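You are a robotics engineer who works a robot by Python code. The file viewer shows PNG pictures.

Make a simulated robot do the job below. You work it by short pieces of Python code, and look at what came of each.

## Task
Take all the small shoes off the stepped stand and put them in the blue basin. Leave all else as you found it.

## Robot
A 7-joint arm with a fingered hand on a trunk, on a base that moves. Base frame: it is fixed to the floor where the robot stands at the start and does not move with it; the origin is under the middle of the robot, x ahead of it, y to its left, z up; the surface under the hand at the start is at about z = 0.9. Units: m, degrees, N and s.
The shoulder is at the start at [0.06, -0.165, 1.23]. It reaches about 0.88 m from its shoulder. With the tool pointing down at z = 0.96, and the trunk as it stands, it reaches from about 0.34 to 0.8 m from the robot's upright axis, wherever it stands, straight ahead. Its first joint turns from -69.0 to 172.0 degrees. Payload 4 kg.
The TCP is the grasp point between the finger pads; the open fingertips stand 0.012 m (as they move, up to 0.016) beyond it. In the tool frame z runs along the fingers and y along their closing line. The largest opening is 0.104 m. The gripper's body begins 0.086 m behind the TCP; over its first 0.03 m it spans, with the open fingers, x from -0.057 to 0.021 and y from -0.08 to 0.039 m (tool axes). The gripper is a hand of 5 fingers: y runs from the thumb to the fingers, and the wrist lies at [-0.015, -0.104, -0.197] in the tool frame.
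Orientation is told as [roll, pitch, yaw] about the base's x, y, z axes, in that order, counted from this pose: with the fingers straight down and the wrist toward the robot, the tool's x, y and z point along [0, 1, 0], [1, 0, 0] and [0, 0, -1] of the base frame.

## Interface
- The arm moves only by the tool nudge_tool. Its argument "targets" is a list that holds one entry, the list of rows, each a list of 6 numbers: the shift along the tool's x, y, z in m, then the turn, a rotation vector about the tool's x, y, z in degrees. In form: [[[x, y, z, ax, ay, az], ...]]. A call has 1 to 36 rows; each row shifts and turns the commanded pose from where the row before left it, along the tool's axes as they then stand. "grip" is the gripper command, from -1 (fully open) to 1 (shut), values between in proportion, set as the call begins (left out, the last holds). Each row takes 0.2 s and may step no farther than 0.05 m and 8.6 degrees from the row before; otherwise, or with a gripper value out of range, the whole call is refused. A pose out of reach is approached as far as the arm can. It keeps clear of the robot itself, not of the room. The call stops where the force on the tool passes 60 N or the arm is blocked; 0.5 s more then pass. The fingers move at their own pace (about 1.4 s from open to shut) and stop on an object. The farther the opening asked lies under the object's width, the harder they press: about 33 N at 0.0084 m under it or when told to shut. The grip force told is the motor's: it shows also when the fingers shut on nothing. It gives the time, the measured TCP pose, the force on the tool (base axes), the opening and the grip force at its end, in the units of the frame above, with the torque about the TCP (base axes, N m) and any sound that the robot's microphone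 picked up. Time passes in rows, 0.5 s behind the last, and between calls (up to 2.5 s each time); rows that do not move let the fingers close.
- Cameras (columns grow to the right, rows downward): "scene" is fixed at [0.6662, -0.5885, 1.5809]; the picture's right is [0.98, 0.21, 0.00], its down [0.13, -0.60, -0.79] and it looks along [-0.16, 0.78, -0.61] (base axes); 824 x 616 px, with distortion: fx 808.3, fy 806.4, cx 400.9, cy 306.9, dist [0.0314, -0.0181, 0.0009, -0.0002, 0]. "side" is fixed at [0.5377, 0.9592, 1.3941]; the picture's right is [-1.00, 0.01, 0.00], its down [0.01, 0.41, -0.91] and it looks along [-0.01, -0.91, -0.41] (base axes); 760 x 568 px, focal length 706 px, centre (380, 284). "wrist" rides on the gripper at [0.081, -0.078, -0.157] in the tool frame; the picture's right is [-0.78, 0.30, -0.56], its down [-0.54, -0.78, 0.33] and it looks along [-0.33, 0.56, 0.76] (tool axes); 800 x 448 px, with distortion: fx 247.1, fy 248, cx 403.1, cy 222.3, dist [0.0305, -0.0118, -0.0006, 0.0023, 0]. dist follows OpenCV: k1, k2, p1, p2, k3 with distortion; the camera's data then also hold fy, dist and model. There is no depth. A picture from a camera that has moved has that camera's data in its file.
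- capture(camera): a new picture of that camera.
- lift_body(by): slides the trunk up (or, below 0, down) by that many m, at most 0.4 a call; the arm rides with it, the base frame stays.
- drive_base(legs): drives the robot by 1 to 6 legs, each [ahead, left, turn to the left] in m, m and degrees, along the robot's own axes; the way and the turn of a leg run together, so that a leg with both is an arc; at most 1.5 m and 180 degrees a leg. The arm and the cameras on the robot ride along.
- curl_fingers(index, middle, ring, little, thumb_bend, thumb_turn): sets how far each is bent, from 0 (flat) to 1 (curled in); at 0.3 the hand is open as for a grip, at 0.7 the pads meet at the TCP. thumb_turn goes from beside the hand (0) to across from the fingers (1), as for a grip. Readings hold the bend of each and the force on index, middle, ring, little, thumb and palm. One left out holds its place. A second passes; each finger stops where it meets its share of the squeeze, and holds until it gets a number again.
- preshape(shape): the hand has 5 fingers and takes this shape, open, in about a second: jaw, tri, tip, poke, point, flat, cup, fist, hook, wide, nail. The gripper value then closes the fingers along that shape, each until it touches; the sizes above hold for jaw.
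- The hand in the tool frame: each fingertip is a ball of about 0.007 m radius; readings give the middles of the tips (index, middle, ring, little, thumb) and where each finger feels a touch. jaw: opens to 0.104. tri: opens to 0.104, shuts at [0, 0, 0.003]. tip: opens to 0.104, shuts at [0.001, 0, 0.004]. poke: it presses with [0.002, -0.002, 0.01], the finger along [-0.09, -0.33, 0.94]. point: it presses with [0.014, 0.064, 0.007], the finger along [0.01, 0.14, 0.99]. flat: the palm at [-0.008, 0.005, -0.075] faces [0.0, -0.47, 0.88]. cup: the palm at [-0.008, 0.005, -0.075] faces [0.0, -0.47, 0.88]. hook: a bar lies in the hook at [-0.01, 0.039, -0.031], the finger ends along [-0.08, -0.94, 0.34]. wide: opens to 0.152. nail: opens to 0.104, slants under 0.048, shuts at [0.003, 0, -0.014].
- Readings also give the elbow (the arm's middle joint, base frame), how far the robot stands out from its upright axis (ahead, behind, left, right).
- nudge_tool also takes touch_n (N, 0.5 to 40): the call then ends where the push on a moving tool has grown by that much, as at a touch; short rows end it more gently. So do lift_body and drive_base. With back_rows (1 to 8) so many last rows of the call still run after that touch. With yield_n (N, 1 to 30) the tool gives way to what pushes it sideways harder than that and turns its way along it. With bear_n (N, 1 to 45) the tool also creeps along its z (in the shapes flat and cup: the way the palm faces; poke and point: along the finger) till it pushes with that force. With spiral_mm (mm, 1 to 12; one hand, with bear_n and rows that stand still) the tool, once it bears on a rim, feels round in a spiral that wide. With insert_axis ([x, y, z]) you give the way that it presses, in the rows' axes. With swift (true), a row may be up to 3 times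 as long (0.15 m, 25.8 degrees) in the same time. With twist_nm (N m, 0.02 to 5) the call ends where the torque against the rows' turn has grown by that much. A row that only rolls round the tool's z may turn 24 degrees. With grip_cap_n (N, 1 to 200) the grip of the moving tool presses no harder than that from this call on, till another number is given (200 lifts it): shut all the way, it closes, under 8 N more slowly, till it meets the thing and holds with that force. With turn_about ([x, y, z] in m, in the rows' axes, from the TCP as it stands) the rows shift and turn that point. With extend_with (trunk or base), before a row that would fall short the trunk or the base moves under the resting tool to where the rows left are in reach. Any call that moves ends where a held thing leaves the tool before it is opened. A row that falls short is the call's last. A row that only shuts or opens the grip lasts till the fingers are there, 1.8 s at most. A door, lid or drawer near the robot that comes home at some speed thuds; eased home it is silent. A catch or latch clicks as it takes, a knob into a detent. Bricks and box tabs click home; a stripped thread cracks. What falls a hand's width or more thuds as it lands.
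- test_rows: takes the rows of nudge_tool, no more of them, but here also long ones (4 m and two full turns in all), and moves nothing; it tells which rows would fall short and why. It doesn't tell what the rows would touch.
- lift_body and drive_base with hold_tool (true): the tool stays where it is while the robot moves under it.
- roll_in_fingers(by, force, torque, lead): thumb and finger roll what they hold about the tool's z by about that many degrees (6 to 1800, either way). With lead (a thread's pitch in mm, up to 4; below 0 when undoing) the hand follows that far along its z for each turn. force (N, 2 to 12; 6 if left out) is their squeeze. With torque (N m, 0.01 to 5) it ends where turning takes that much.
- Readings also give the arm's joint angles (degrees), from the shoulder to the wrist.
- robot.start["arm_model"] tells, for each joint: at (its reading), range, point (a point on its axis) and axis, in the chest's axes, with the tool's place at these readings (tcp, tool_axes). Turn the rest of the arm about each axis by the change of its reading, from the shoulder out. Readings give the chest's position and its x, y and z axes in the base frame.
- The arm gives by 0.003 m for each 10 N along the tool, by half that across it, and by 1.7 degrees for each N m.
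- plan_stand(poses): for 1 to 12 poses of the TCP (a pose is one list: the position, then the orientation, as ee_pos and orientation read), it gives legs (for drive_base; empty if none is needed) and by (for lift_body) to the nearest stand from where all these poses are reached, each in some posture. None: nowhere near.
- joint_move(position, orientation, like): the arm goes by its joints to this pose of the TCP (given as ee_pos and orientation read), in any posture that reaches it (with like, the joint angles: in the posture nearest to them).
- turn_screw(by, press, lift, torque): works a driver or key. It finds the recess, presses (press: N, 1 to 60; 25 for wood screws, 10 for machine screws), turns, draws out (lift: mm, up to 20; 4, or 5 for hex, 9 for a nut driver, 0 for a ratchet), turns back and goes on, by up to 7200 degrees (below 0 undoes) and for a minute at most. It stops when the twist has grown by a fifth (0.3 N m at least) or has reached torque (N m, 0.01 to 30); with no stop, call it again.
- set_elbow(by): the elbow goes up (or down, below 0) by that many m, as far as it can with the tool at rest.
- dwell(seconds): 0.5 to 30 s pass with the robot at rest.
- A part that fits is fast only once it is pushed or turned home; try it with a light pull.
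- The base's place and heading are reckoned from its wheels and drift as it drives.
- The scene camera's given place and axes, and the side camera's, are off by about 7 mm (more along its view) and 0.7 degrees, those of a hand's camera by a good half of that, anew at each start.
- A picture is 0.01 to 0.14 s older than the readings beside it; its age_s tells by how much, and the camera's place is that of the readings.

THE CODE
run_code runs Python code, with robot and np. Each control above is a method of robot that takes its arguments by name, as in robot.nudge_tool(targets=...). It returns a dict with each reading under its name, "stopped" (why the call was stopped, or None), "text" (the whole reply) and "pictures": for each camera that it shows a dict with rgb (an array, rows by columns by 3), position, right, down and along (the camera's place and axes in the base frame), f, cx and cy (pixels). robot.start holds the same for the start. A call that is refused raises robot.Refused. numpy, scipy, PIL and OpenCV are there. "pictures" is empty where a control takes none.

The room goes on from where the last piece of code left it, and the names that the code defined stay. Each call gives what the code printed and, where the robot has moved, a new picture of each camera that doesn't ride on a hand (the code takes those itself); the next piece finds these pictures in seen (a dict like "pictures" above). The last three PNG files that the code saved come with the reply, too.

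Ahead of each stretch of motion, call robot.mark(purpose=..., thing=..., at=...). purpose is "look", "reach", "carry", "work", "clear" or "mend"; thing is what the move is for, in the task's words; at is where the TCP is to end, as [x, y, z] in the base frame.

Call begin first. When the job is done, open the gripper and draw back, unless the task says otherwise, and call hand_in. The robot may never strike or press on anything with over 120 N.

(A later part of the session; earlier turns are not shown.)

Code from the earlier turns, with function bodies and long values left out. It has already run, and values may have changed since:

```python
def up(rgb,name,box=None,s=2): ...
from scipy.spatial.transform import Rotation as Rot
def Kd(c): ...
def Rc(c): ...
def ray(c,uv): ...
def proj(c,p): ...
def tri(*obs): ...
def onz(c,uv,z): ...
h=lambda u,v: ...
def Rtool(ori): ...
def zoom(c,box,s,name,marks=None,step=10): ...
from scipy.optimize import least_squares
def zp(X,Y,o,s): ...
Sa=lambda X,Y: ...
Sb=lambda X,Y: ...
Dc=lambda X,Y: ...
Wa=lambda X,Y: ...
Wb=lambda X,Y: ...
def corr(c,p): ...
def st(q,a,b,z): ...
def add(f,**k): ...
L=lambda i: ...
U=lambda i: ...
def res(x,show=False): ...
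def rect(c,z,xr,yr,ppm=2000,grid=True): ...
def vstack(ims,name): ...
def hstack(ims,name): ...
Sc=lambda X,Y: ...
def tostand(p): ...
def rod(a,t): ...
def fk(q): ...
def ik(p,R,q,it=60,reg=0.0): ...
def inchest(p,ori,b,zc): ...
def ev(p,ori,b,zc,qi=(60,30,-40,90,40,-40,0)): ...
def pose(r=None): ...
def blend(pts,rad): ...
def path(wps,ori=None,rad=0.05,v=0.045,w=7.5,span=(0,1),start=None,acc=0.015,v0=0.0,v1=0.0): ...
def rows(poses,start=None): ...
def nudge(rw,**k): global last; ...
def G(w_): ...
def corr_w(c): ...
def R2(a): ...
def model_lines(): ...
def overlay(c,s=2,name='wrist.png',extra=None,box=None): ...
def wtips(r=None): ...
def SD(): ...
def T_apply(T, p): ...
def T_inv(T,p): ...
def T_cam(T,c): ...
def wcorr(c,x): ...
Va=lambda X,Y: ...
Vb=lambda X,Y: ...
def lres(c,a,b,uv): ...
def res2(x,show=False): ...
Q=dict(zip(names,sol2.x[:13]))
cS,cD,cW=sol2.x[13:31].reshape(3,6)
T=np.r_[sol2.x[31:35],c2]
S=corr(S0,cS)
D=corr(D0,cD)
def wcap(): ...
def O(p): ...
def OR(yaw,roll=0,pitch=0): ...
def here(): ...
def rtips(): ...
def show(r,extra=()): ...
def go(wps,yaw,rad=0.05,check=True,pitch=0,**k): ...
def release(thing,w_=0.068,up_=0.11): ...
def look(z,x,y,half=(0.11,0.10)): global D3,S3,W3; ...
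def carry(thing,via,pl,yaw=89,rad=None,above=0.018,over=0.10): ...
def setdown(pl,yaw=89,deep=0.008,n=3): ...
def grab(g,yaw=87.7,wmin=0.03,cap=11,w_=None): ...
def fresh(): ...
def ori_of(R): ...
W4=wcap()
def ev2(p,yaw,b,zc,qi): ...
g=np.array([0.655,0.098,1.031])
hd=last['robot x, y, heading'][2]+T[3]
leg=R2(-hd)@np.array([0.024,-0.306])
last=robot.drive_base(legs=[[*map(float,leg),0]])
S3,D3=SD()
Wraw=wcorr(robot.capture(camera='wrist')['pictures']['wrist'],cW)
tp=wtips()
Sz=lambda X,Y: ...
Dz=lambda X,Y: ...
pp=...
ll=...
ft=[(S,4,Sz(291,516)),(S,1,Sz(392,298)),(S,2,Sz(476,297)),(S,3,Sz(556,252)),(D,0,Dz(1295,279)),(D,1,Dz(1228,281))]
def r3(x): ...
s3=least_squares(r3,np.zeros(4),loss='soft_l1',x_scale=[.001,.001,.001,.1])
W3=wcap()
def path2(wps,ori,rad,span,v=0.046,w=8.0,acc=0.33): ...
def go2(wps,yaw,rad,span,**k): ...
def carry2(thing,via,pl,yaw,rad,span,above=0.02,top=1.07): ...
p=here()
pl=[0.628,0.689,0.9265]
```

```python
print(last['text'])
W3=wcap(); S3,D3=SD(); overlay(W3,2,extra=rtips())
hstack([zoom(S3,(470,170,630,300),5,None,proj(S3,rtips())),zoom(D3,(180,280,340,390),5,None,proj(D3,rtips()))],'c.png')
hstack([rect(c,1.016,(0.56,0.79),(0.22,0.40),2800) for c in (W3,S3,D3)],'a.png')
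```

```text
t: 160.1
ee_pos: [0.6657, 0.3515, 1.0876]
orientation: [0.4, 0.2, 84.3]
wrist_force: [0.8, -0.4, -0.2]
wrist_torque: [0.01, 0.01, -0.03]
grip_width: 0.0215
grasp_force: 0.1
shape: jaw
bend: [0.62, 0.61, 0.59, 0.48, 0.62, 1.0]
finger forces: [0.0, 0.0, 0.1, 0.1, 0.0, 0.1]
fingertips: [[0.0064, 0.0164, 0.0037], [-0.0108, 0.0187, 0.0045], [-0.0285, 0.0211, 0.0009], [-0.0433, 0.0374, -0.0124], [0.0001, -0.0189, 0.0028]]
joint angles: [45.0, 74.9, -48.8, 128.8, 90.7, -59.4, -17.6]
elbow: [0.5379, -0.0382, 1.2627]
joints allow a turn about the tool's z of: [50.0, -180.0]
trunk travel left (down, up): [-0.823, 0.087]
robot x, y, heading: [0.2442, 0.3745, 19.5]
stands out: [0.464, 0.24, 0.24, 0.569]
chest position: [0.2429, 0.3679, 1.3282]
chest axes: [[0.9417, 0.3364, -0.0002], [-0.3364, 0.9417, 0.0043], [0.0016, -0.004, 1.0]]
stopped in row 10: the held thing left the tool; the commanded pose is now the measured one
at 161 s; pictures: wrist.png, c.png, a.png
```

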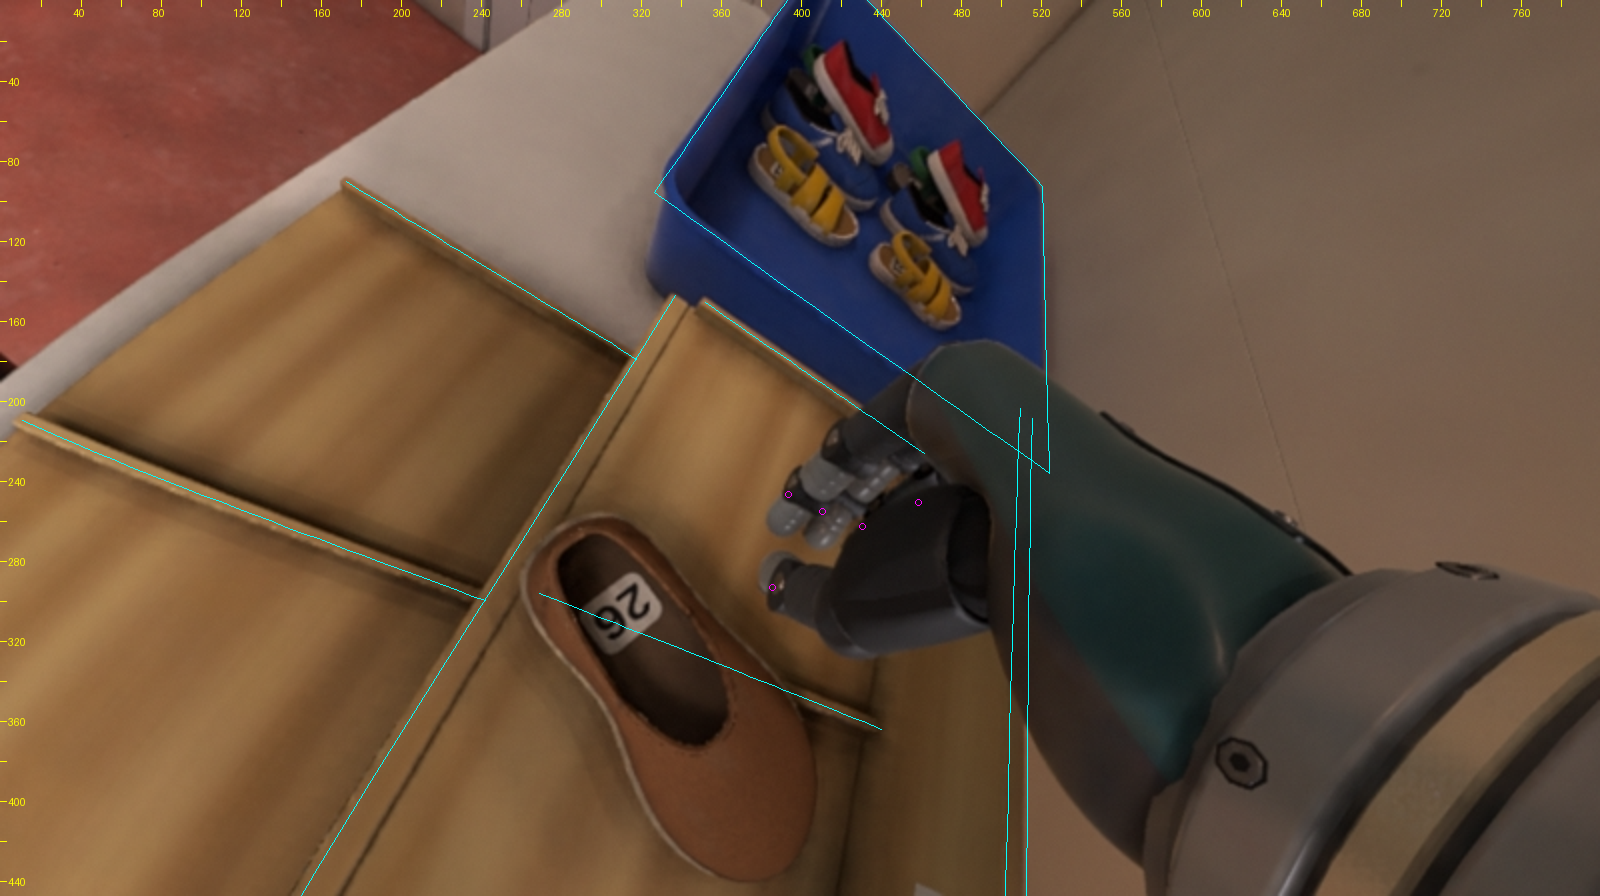

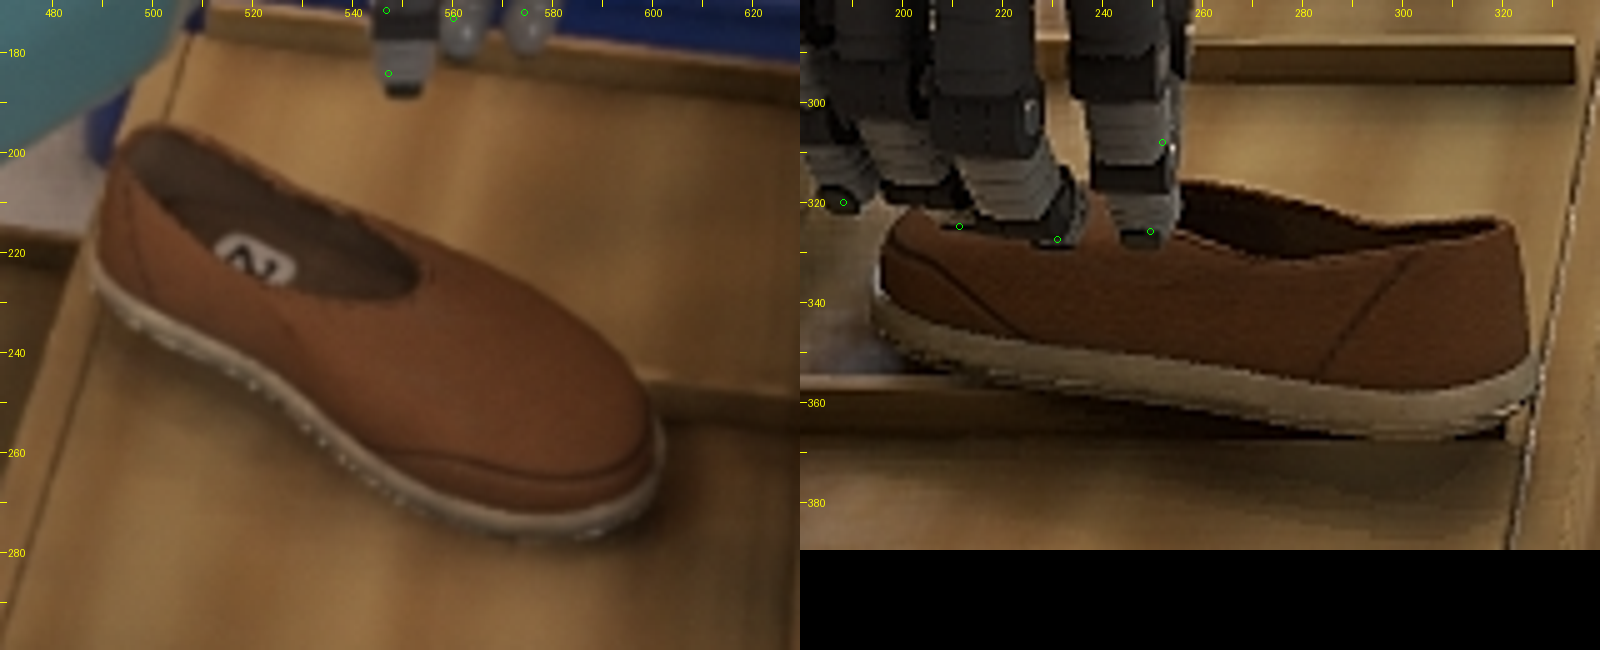

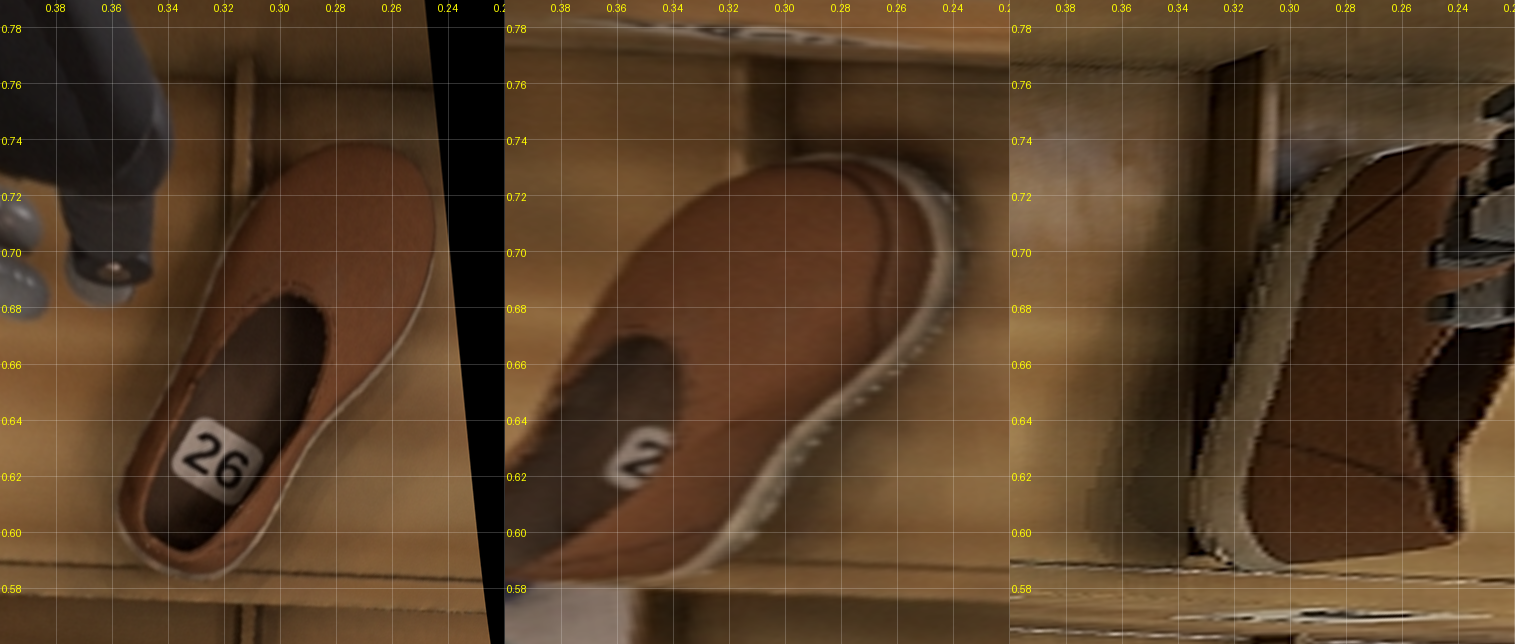

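```python
def goR(wps,Rt,rad=0.04,span=(0,1),v=0.046,**k):
    Ro=Rot.from_euler('z',-T[3],degrees=True).as_matrix()@Rt
    rw=rows(path2([O(p) for p in wps],ori_of(Ro),rad,span,v=v))
    t=robot.test_rows(targets=[rw])['text']
    if not t.startswith('every'): raise RuntimeError(t)
    return nudge(rw,**k)
Rg=Rot.from_euler('x',10,degrees=True).as_matrix()@Rtool([0,0,63.5]); n=-Rg[:,2]
g=np.array([0.646,0.3085,1.026])
robot.mark(purpose='mend',thing='left brown loafer that slipped onto the step',at=O(g).tolist())
goR([g+0.056*n],Rg,v=0.02,grip=G(0.074))
W3=wcap(); print(rtips())
fut=rtips()-here()+g
hstack([overlay(W3,2.5,None,extra=fut,box=(200,130,560,448)),rect(W3,1.024,(0.56,0.79),(0.22,0.40),3400)],'wrist.png')
```

```text
t 163.1 at [0.6483 0.2997 1.08  ] ori [4.4, -8.7, 63.0] F [0.2, 0.3, 0.2] w 0.0743 gf 0.1 ff [0.1, 0.0, 0.1, 0.0, 0.1, 0.0] q [34, 99, -54, 136, 93, -26, -10] elb [ 0.46 -0.09  1.36] stop: 
[[0.6628 0.3415 1.0832]
 [0.6776 0.3346 1.082 ]
 [0.6932 0.3269 1.0851]
 [0.7054 0.3166 1.0949]
 [0.6283 0.2607 1.0707]]
at 163 s; pictures: scene, side, wrist.png
```

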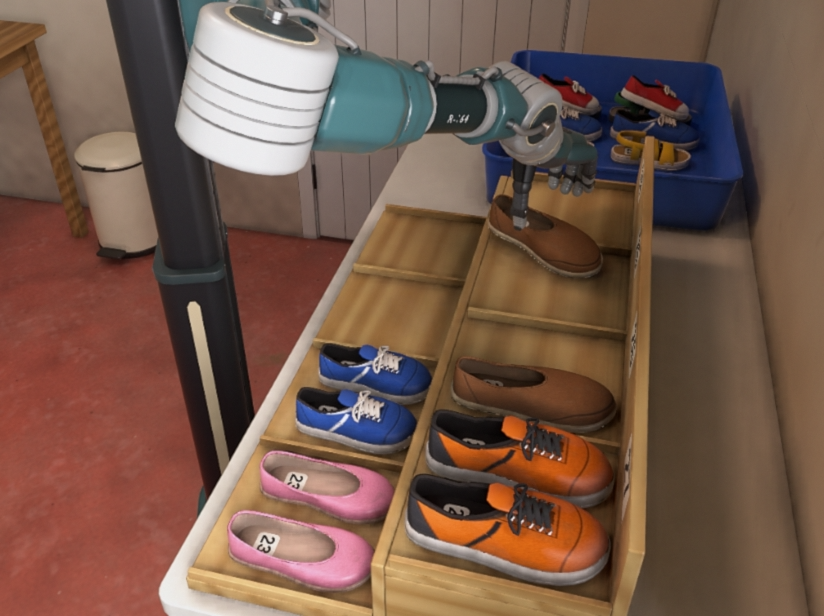

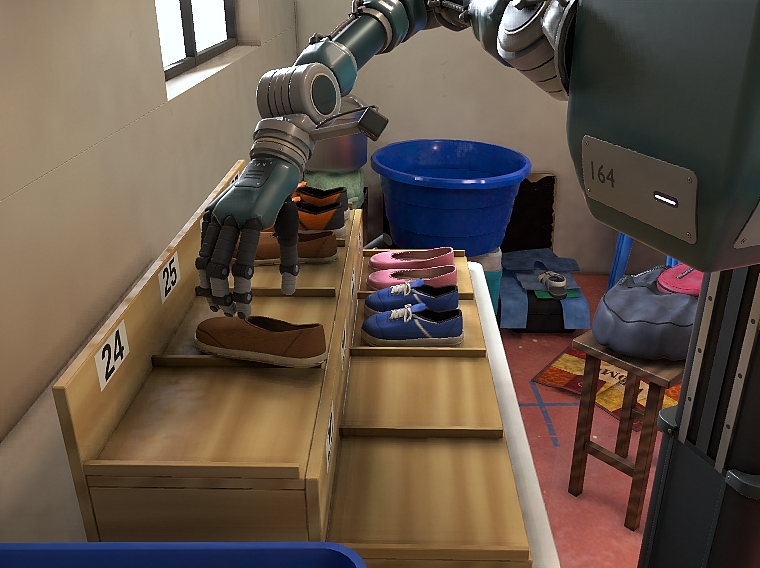

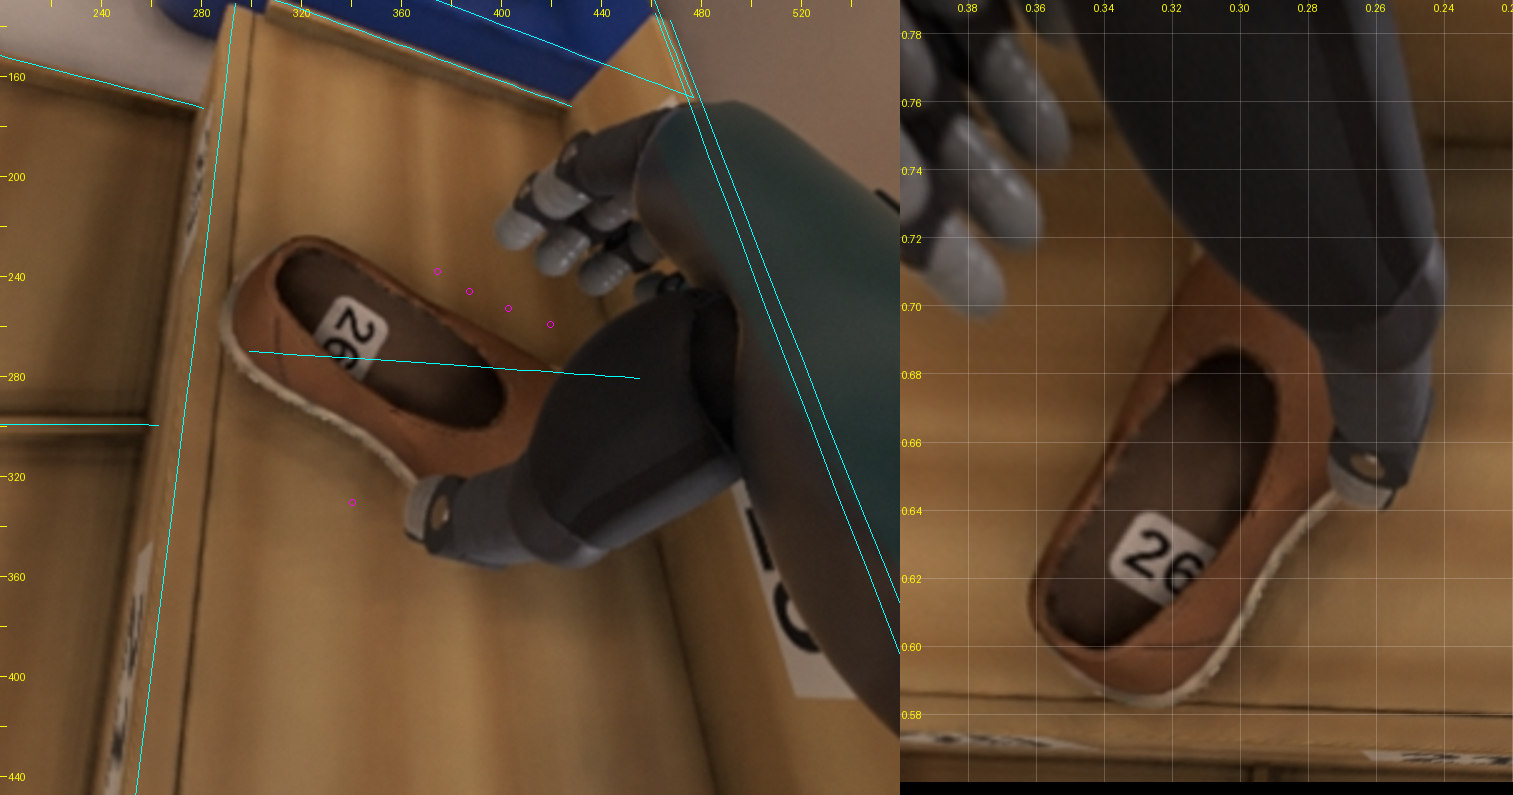

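```python
r=goR([g],Rg,v=0.02,touch_n=5)
print(rtips())
if here()[2]<g[2]+0.004:
    r=nudge([[0]*6]*3,grip=1,grip_cap_n=12); print(r['touch'],r['fingertips'])
W3=wcap(); S3,D3=SD()
overlay(W3,3,extra=rtips(),box=(220,130,560,448))
hstack([zoom(S3,(470,170,630,300),5,None,proj(S3,rtips())),zoom(D3,(180,280,340,390),5,None,proj(D3,rtips()))],'c.png')
```

```text
t 165.8 at [0.6453 0.3073 1.027 ] ori [4.5, -8.9, 62.8] F [-0.2, -0.1, -0.1] w 0.0743 gf 0.0 ff [0.0, 0.1, 0.0, 0.0, 0.0, 0.1] q [29, 93, -59, 134, 76, -21, -1] elb [ 0.47 -0.08  1.34] stop: 
[[0.66   0.349  1.0304]
 [0.6747 0.3421 1.0291]
 [0.6903 0.3343 1.0322]
 [0.7025 0.324  1.042 ]
 [0.6252 0.2684 1.0175]]
t 167.6 at [0.646  0.3086 1.028 ] ori [4.4, -8.8, 62.9] F [0.5, 0.6, 1.9] w 0.0512 gf 12.0 ff [5.4, 3.9, 1.3, 0.0, 9.7, 0.1] q [30, 93, -58, 134, 77, -22, -1] elb [ 0.47 -0.08  1.34] stop: 
[[0.0061, 0.0277, 0.0049], [-0.0121, 0.0286, 0.0047], [-0.0278, 0.0277, 0.0024], None, [0.0001, -0.0312, 0.0062]] [[0.0053, 0.0317, 0.0035], [-0.0111, 0.0326, 0.004], [-0.0284, 0.0328, 0.0004], [-0.0434, 0.0415, -0.0115], [0.0001, -0.0348, 0.003]]
at 168 s; pictures: scene, side, wrist.png, c.png
```

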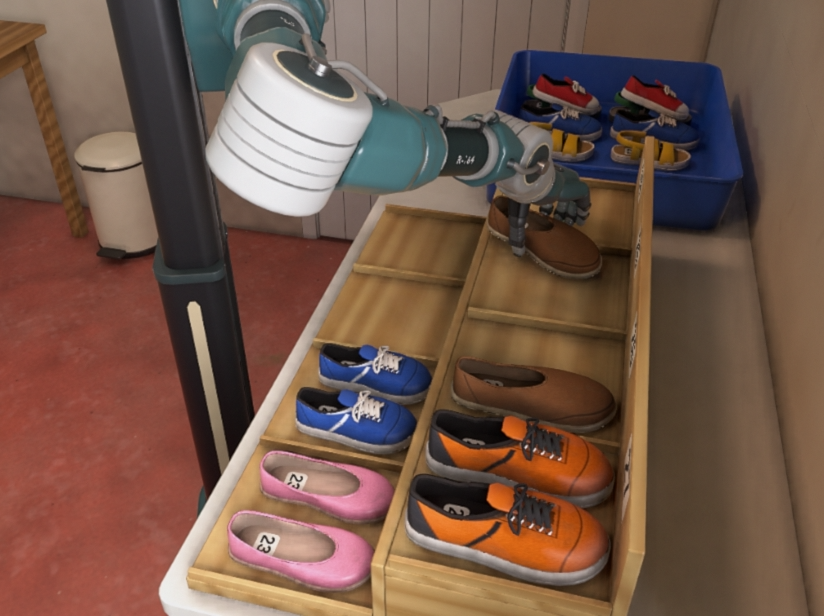

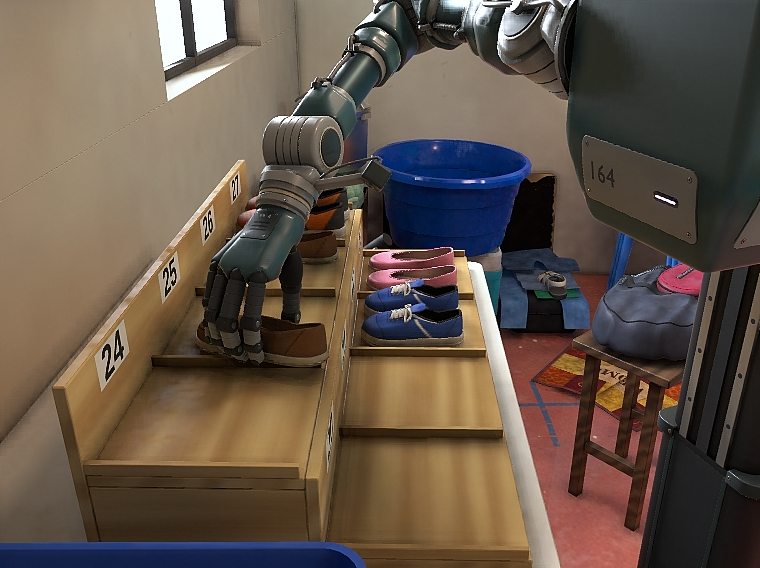

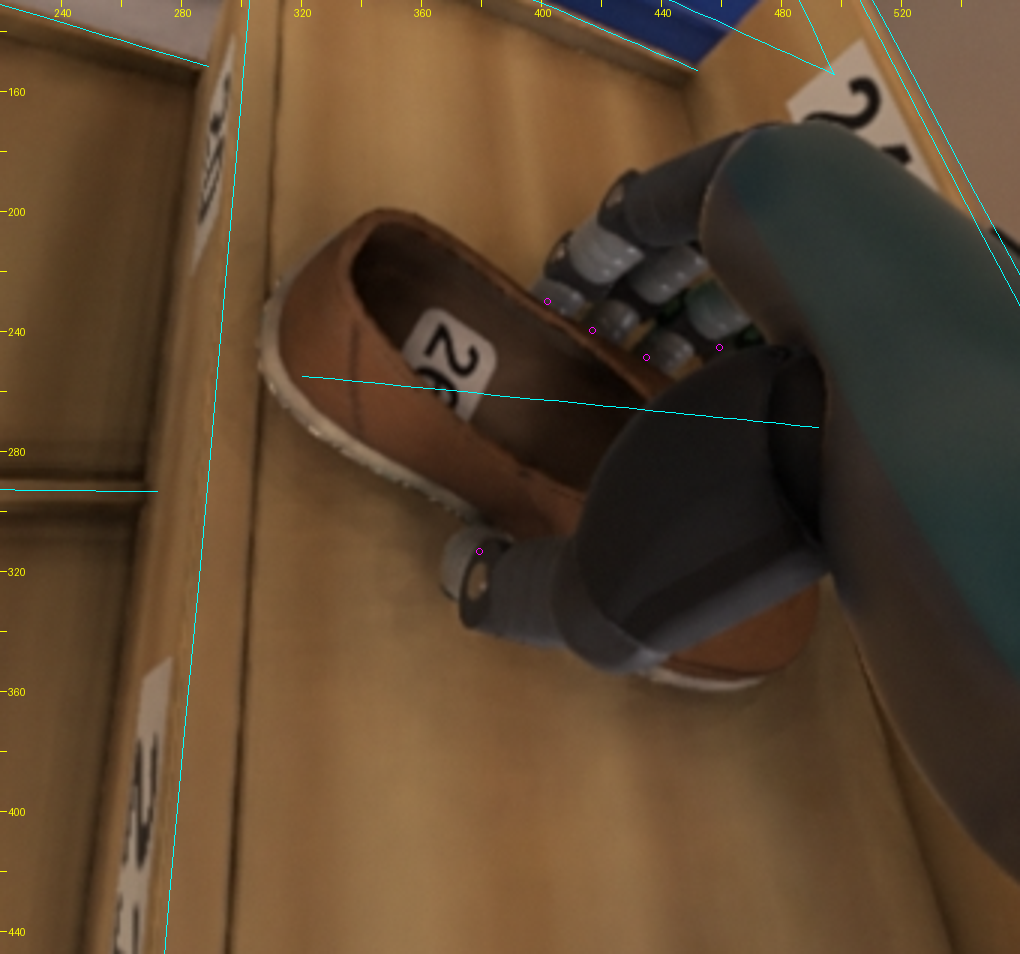

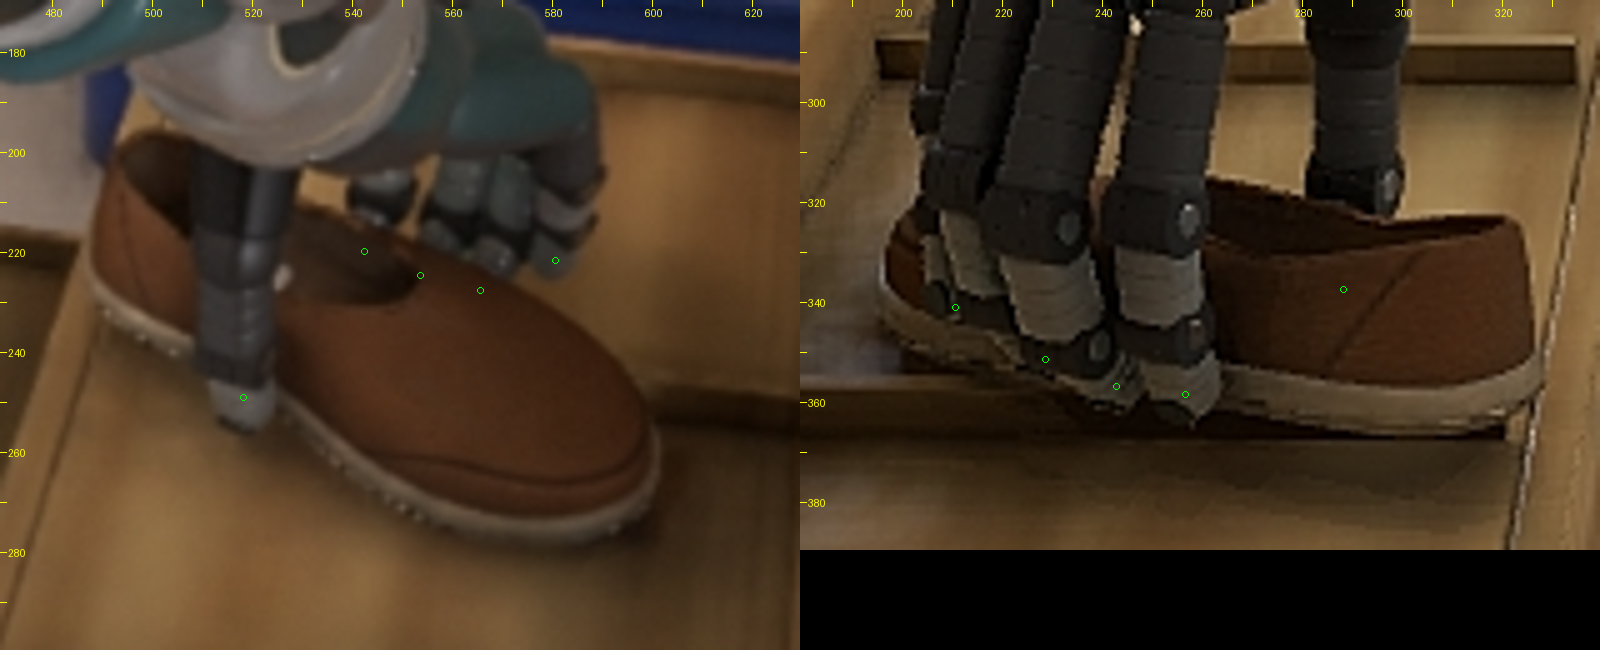

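```python
g2=here()-0.0048*n
r=goR([g2],Rg,v=0.003,touch_n=5,grip=G(0.058))
r=nudge([[0]*6]*3,grip=1,grip_cap_n=12); print(r['touch'],r['fingertips'],r['mean force'])
W3=wcap(); S3,D3=SD()
hstack([zoom(S3,(470,170,630,300),5,None,proj(S3,rtips())),zoom(D3,(180,280,340,390),5,None,proj(D3,rtips()))],'c.png')
```

```text
t 169.3 at [0.6448 0.309  1.0223] ori [4.5, -8.9, 62.2] F [0.0, -0.9, 1.2] w 0.0585 gf 0.1 ff [0.1, 0.1, 0.0, 0.1, 0.9, 0.1] q [29, 93, -59, 134, 74, -21, 2] elb [ 0.48 -0.08  1.33] stop: 
t 170.6 at [0.6449 0.3088 1.022 ] ori [4.5, -8.9, 62.2] F [-0.5, 0.6, -0.2] w 0.0523 gf 12.0 ff [6.0, 3.4, 1.7, 0.5, 11.8, 0.0] q [29, 93, -59, 134, 73, -21, 2] elb [ 0.48 -0.08  1.33] stop: 
[[0.0056, 0.0285, 0.0035], [-0.011, 0.0283, 0.0033], [-0.0283, 0.0293, 0.0012], [-0.0426, 0.0251, -0.01], [-0.001, -0.0302, 0.003]] [[0.0058, 0.0328, 0.0041], [-0.0111, 0.034, 0.0044], [-0.0269, 0.0342, -0.0006], [-0.0432, 0.0303, -0.0121], [-0.0004, -0.0359, 0.0029]] [-0.13, -0.13, 0.59]
at 171 s; pictures: scene, side, c.png
```

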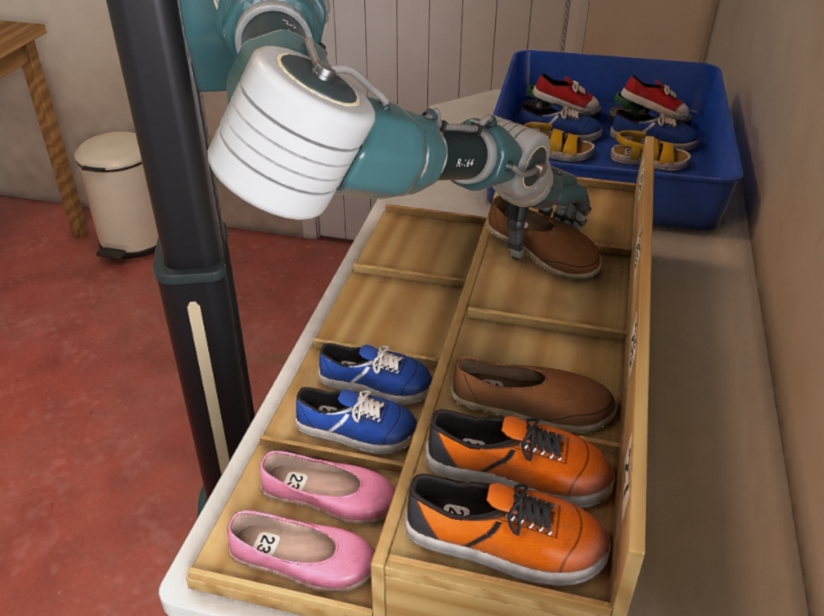

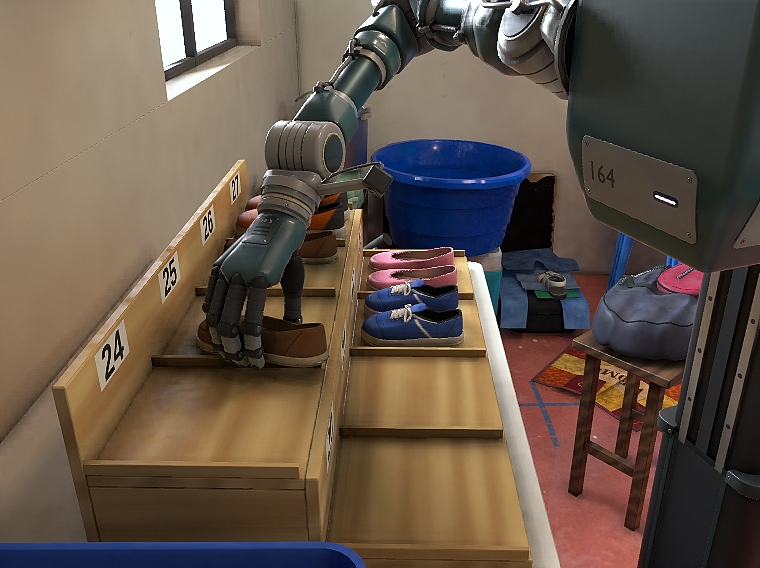

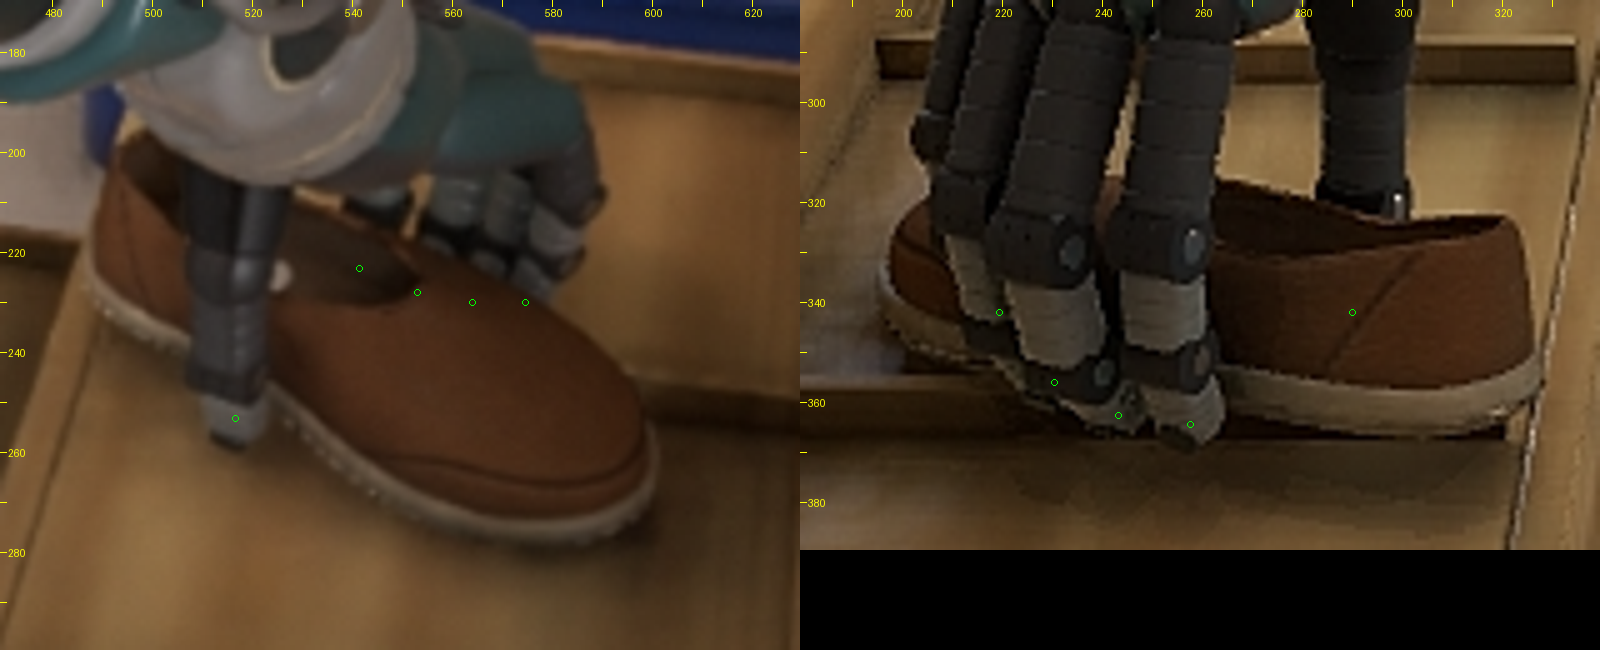

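```python
p=here(); pl=[0.628,0.689,0.917]
carry2('left brown loafer',[p+[0.002,0,0.045],[0.66,0.46,1.065]],pl,0,[0.03,0.1,0.035],(0.12,0.82),top=1.055,above=0.025)
print(last['touch'])
W4=wcap(); overlay(W4,2,'b.png',extra=rtips())
```

```text
17 rows
t 175.2 at [0.6279 0.6886 0.9443] ori [0.5, -0.1, -0.4] F [0.1, 0.7, -0.6] w 0.0515 gf 11.8 ff [5.6, 4.1, 1.7, 0.1, 12.1, 0.1] q [58, -1, -88, 88, 22, -101, 104] elb [0.62 0.36 1.14] stop: 
[[0.0051, 0.028, 0.0017], [-0.0098, 0.0283, 0.0024], [-0.0283, 0.0288, 0.0013], None, [-0.0007, -0.0302, 0.0014]]
at 175 s; pictures: scene, side, b.png
```

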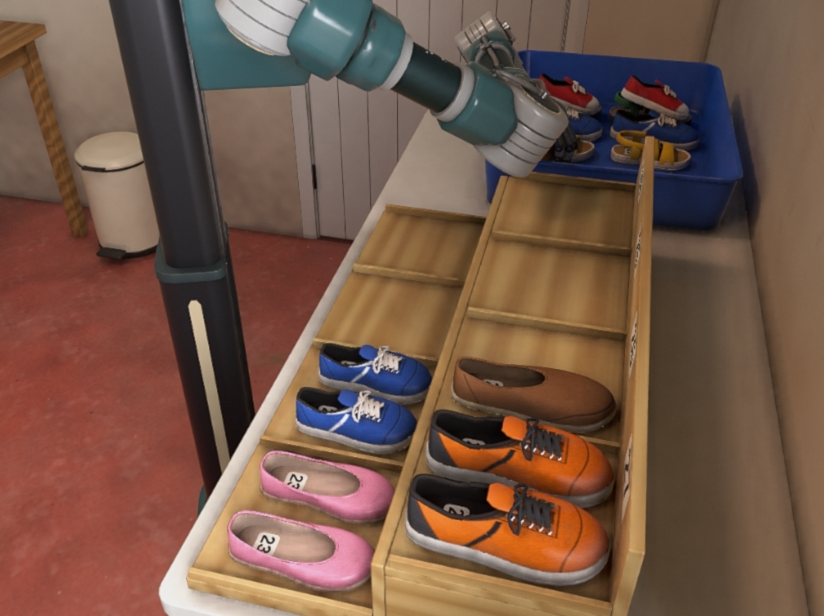

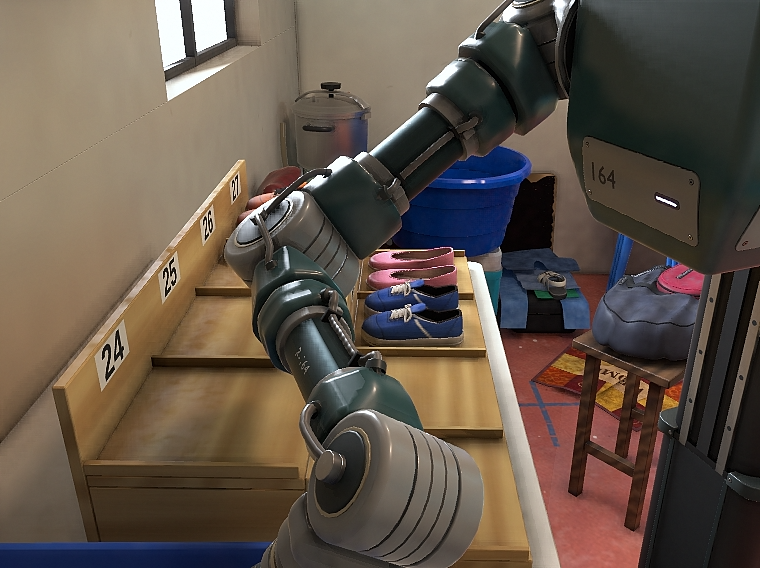

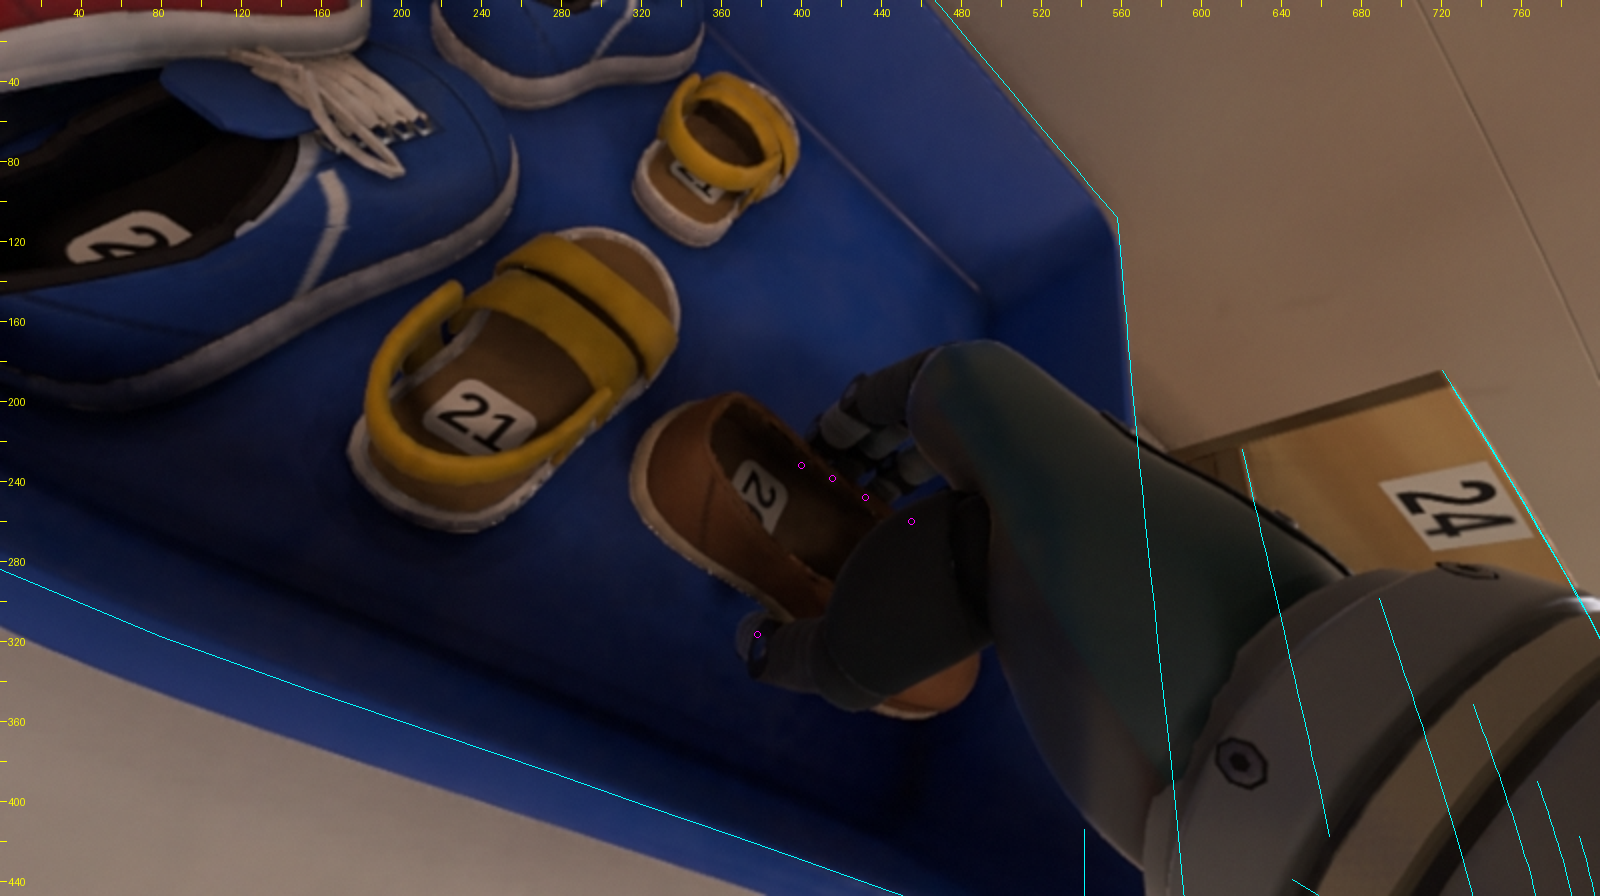

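```python
def back(thing,g,via,w_,hover=0.05,top=0.085,span=(0.14,0.62),rise=1.06,rad=None):
    g=np.array(g,float); p=here(); robot.mark(purpose='reach',thing=thing,at=O(g).tolist())
    wps=[np.r_[p[:2],rise]]+list(via)+[g+[0,0,top],g+[0,0,hover]]
    return go2(wps,87.7,rad or [0.04]+[0.08]*(len(via))+[0.035],span,grip=G(w_))
r=setdown(pl,yaw=0,deep=0.004)
assert abs(here()[2]-pl[2])<0.008
release('left brown loafer',0.066)
back('right brown loafer',[0.651,0.0195,1.018],[[0.66,0.44,1.085]],0.062,hover=0.05,top=0.08,span=(0.1,0.6))
look(1.016,0.67,-0.02)
```

```text
t 177.2 at [0.6265 0.6908 0.9167] ori [-0.1, -0.1, -0.4] F [-0.5, 0.4, 0.0] w 0.0517 gf 11.6 ff [5.5, 4.0, 2.2, 0.7, 12.3, 0.0] q [55, -2, -90, 84, 20, -98, 104] elb [0.6  0.36 1.14] stop: stopped in row 4: the force on the tool changed by as much as was aske
t 178.4 at [0.6266 0.6907 0.9164] ori [0.0, -0.1, -0.4] F [0.5, -0.1, 1.5] w 0.0658 gf 0.0 ff [0.1, 0.3, 0.0, 0.0, 0.0, 0.1] q [55, -2, -90, 84, 19, -98, 104] elb [0.6  0.36 1.14] stop: 
25 rows
t 184.4 at [0.6498 0.0188 1.0684] ori [0.1, 0.3, 86.6] F [-1.0, 0.1, -0.1] w 0.0617 gf 0.0 ff [0.0, 0.0, 0.0, 0.0, 0.1, 0.0] q [80, 113, -95, 101, 129, -72, -90] elb [ 0.35 -0.1   1.35] stop:
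at 184 s; pictures: scene, side, wrist.png
```

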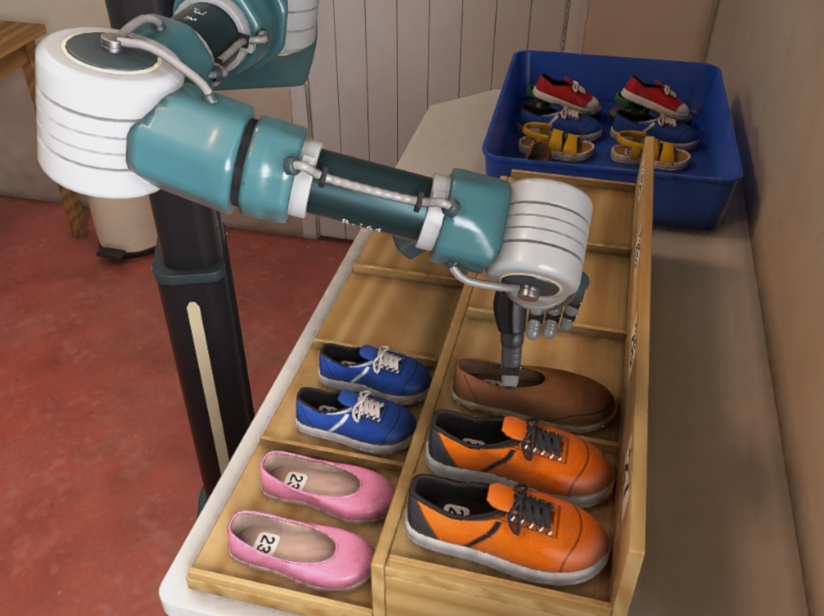

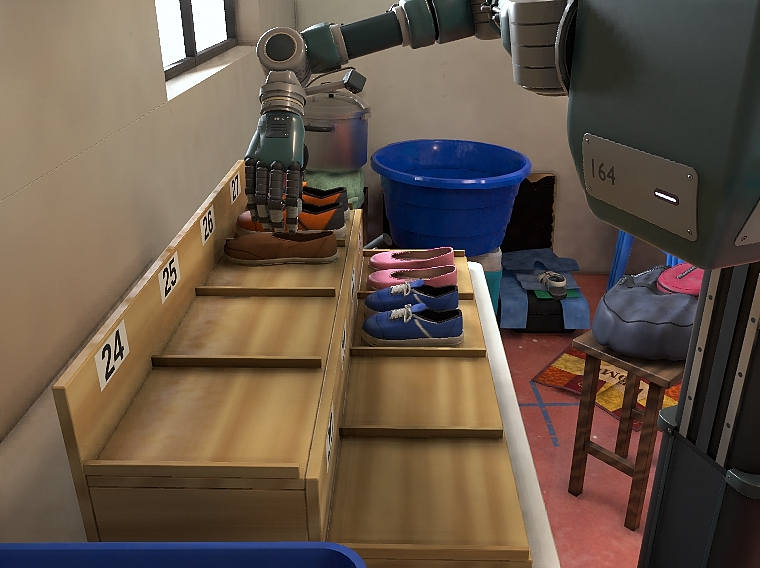

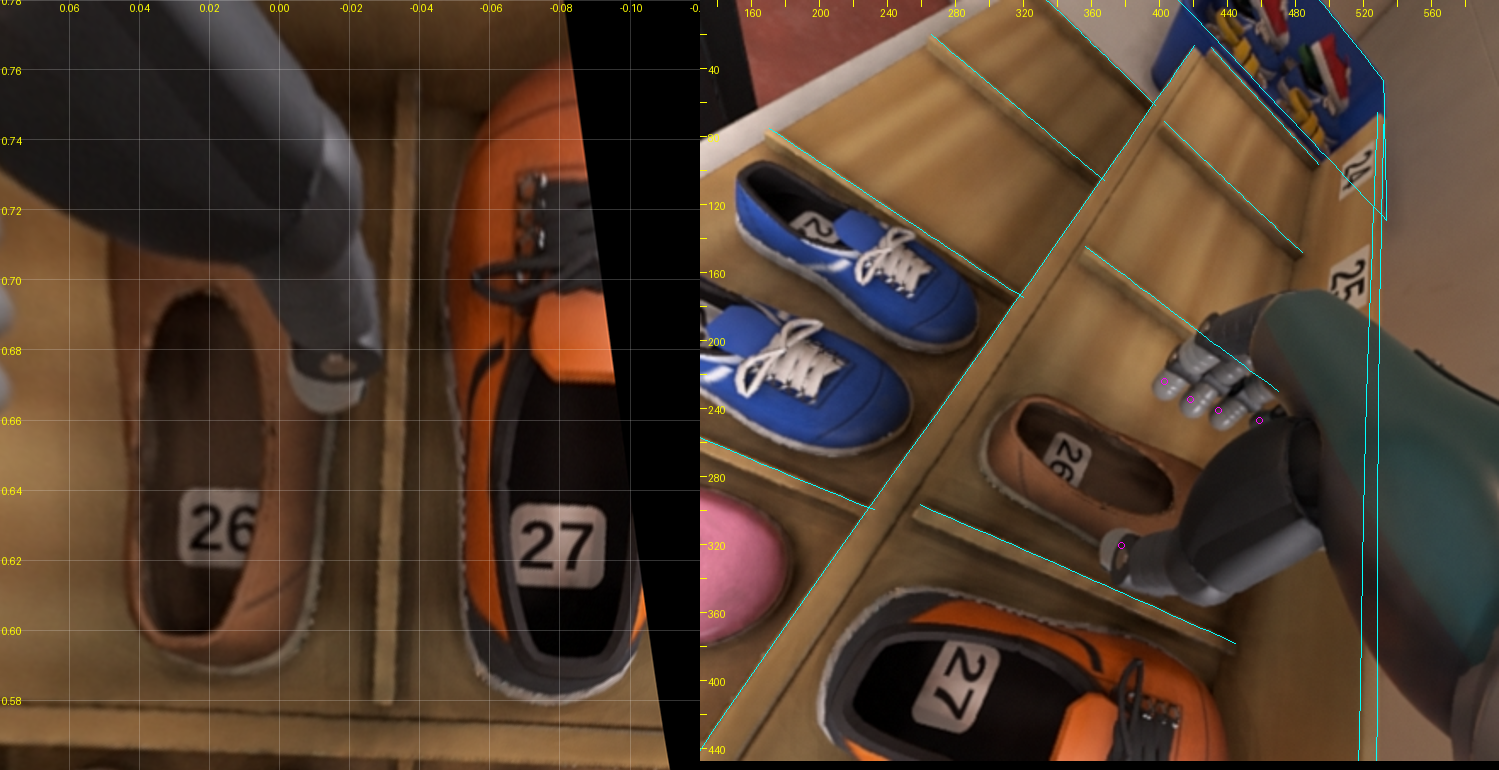

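```python
def lowgrab(wps,cap=12,wmin=0.04,tol=0.003):
    r=go(wps,87.7,rad=0.005,v=0.012,touch_n=5,check=False)
    if here()[2]>wps[-1][2]+tol: raise RuntimeError('stopped high')
    r=nudge([[0]*6]*3,grip=1,grip_cap_n=cap)
    print('touch',r.get('touch'),r['mean force'])
    if r['grip_width']<wmin: raise RuntimeError('thin grip')
lowgrab([[0.651,0.0175,1.032],[0.651,0.024,1.0178]])
W3=wcap(); S3,D3=SD()
hstack([zoom(S3,(440,320,630,450),4,None,proj(S3,rtips())),zoom(D3,(210,200,350,290),6,None,proj(D3,rtips()))],'c.png')
```

```text
t 187.0 at [0.65   0.0244 1.0183] ori [0.2, 0.0, 87.4] F [0.0, -1.5, 3.0] w 0.0629 gf 0.0 ff [0.1, 0.1, 0.0, 0.0, 2.8, 0.1] q [79, 110, -103, 99, 130, -65, -96] elb [ 0.37 -0.1   1.34] stop: 
t 188.7 at [0.6504 0.0249 1.019 ] ori [0.1, 0.1, 87.5] F [-0.5, -0.8, 3.9] w 0.0476 gf 12.2 ff [4.0, 2.5, 2.0, 0.7, 12.5, 0.0] q [79, 110, -103, 99, 130, -65, -96] elb [ 0.37 -0.1   1.34] stop: 
touch [[0.0061, 0.0203, 0.0057], [-0.0119, 0.0218, 0.0077], [-0.0282, 0.0217, 0.0028], [-0.0425, 0.0181, -0.0104], [-0.0001, -0.0358, 0.0048]] [-0.4, -0.92, 3.06]
at 189 s; pictures: scene, side, c.png
```

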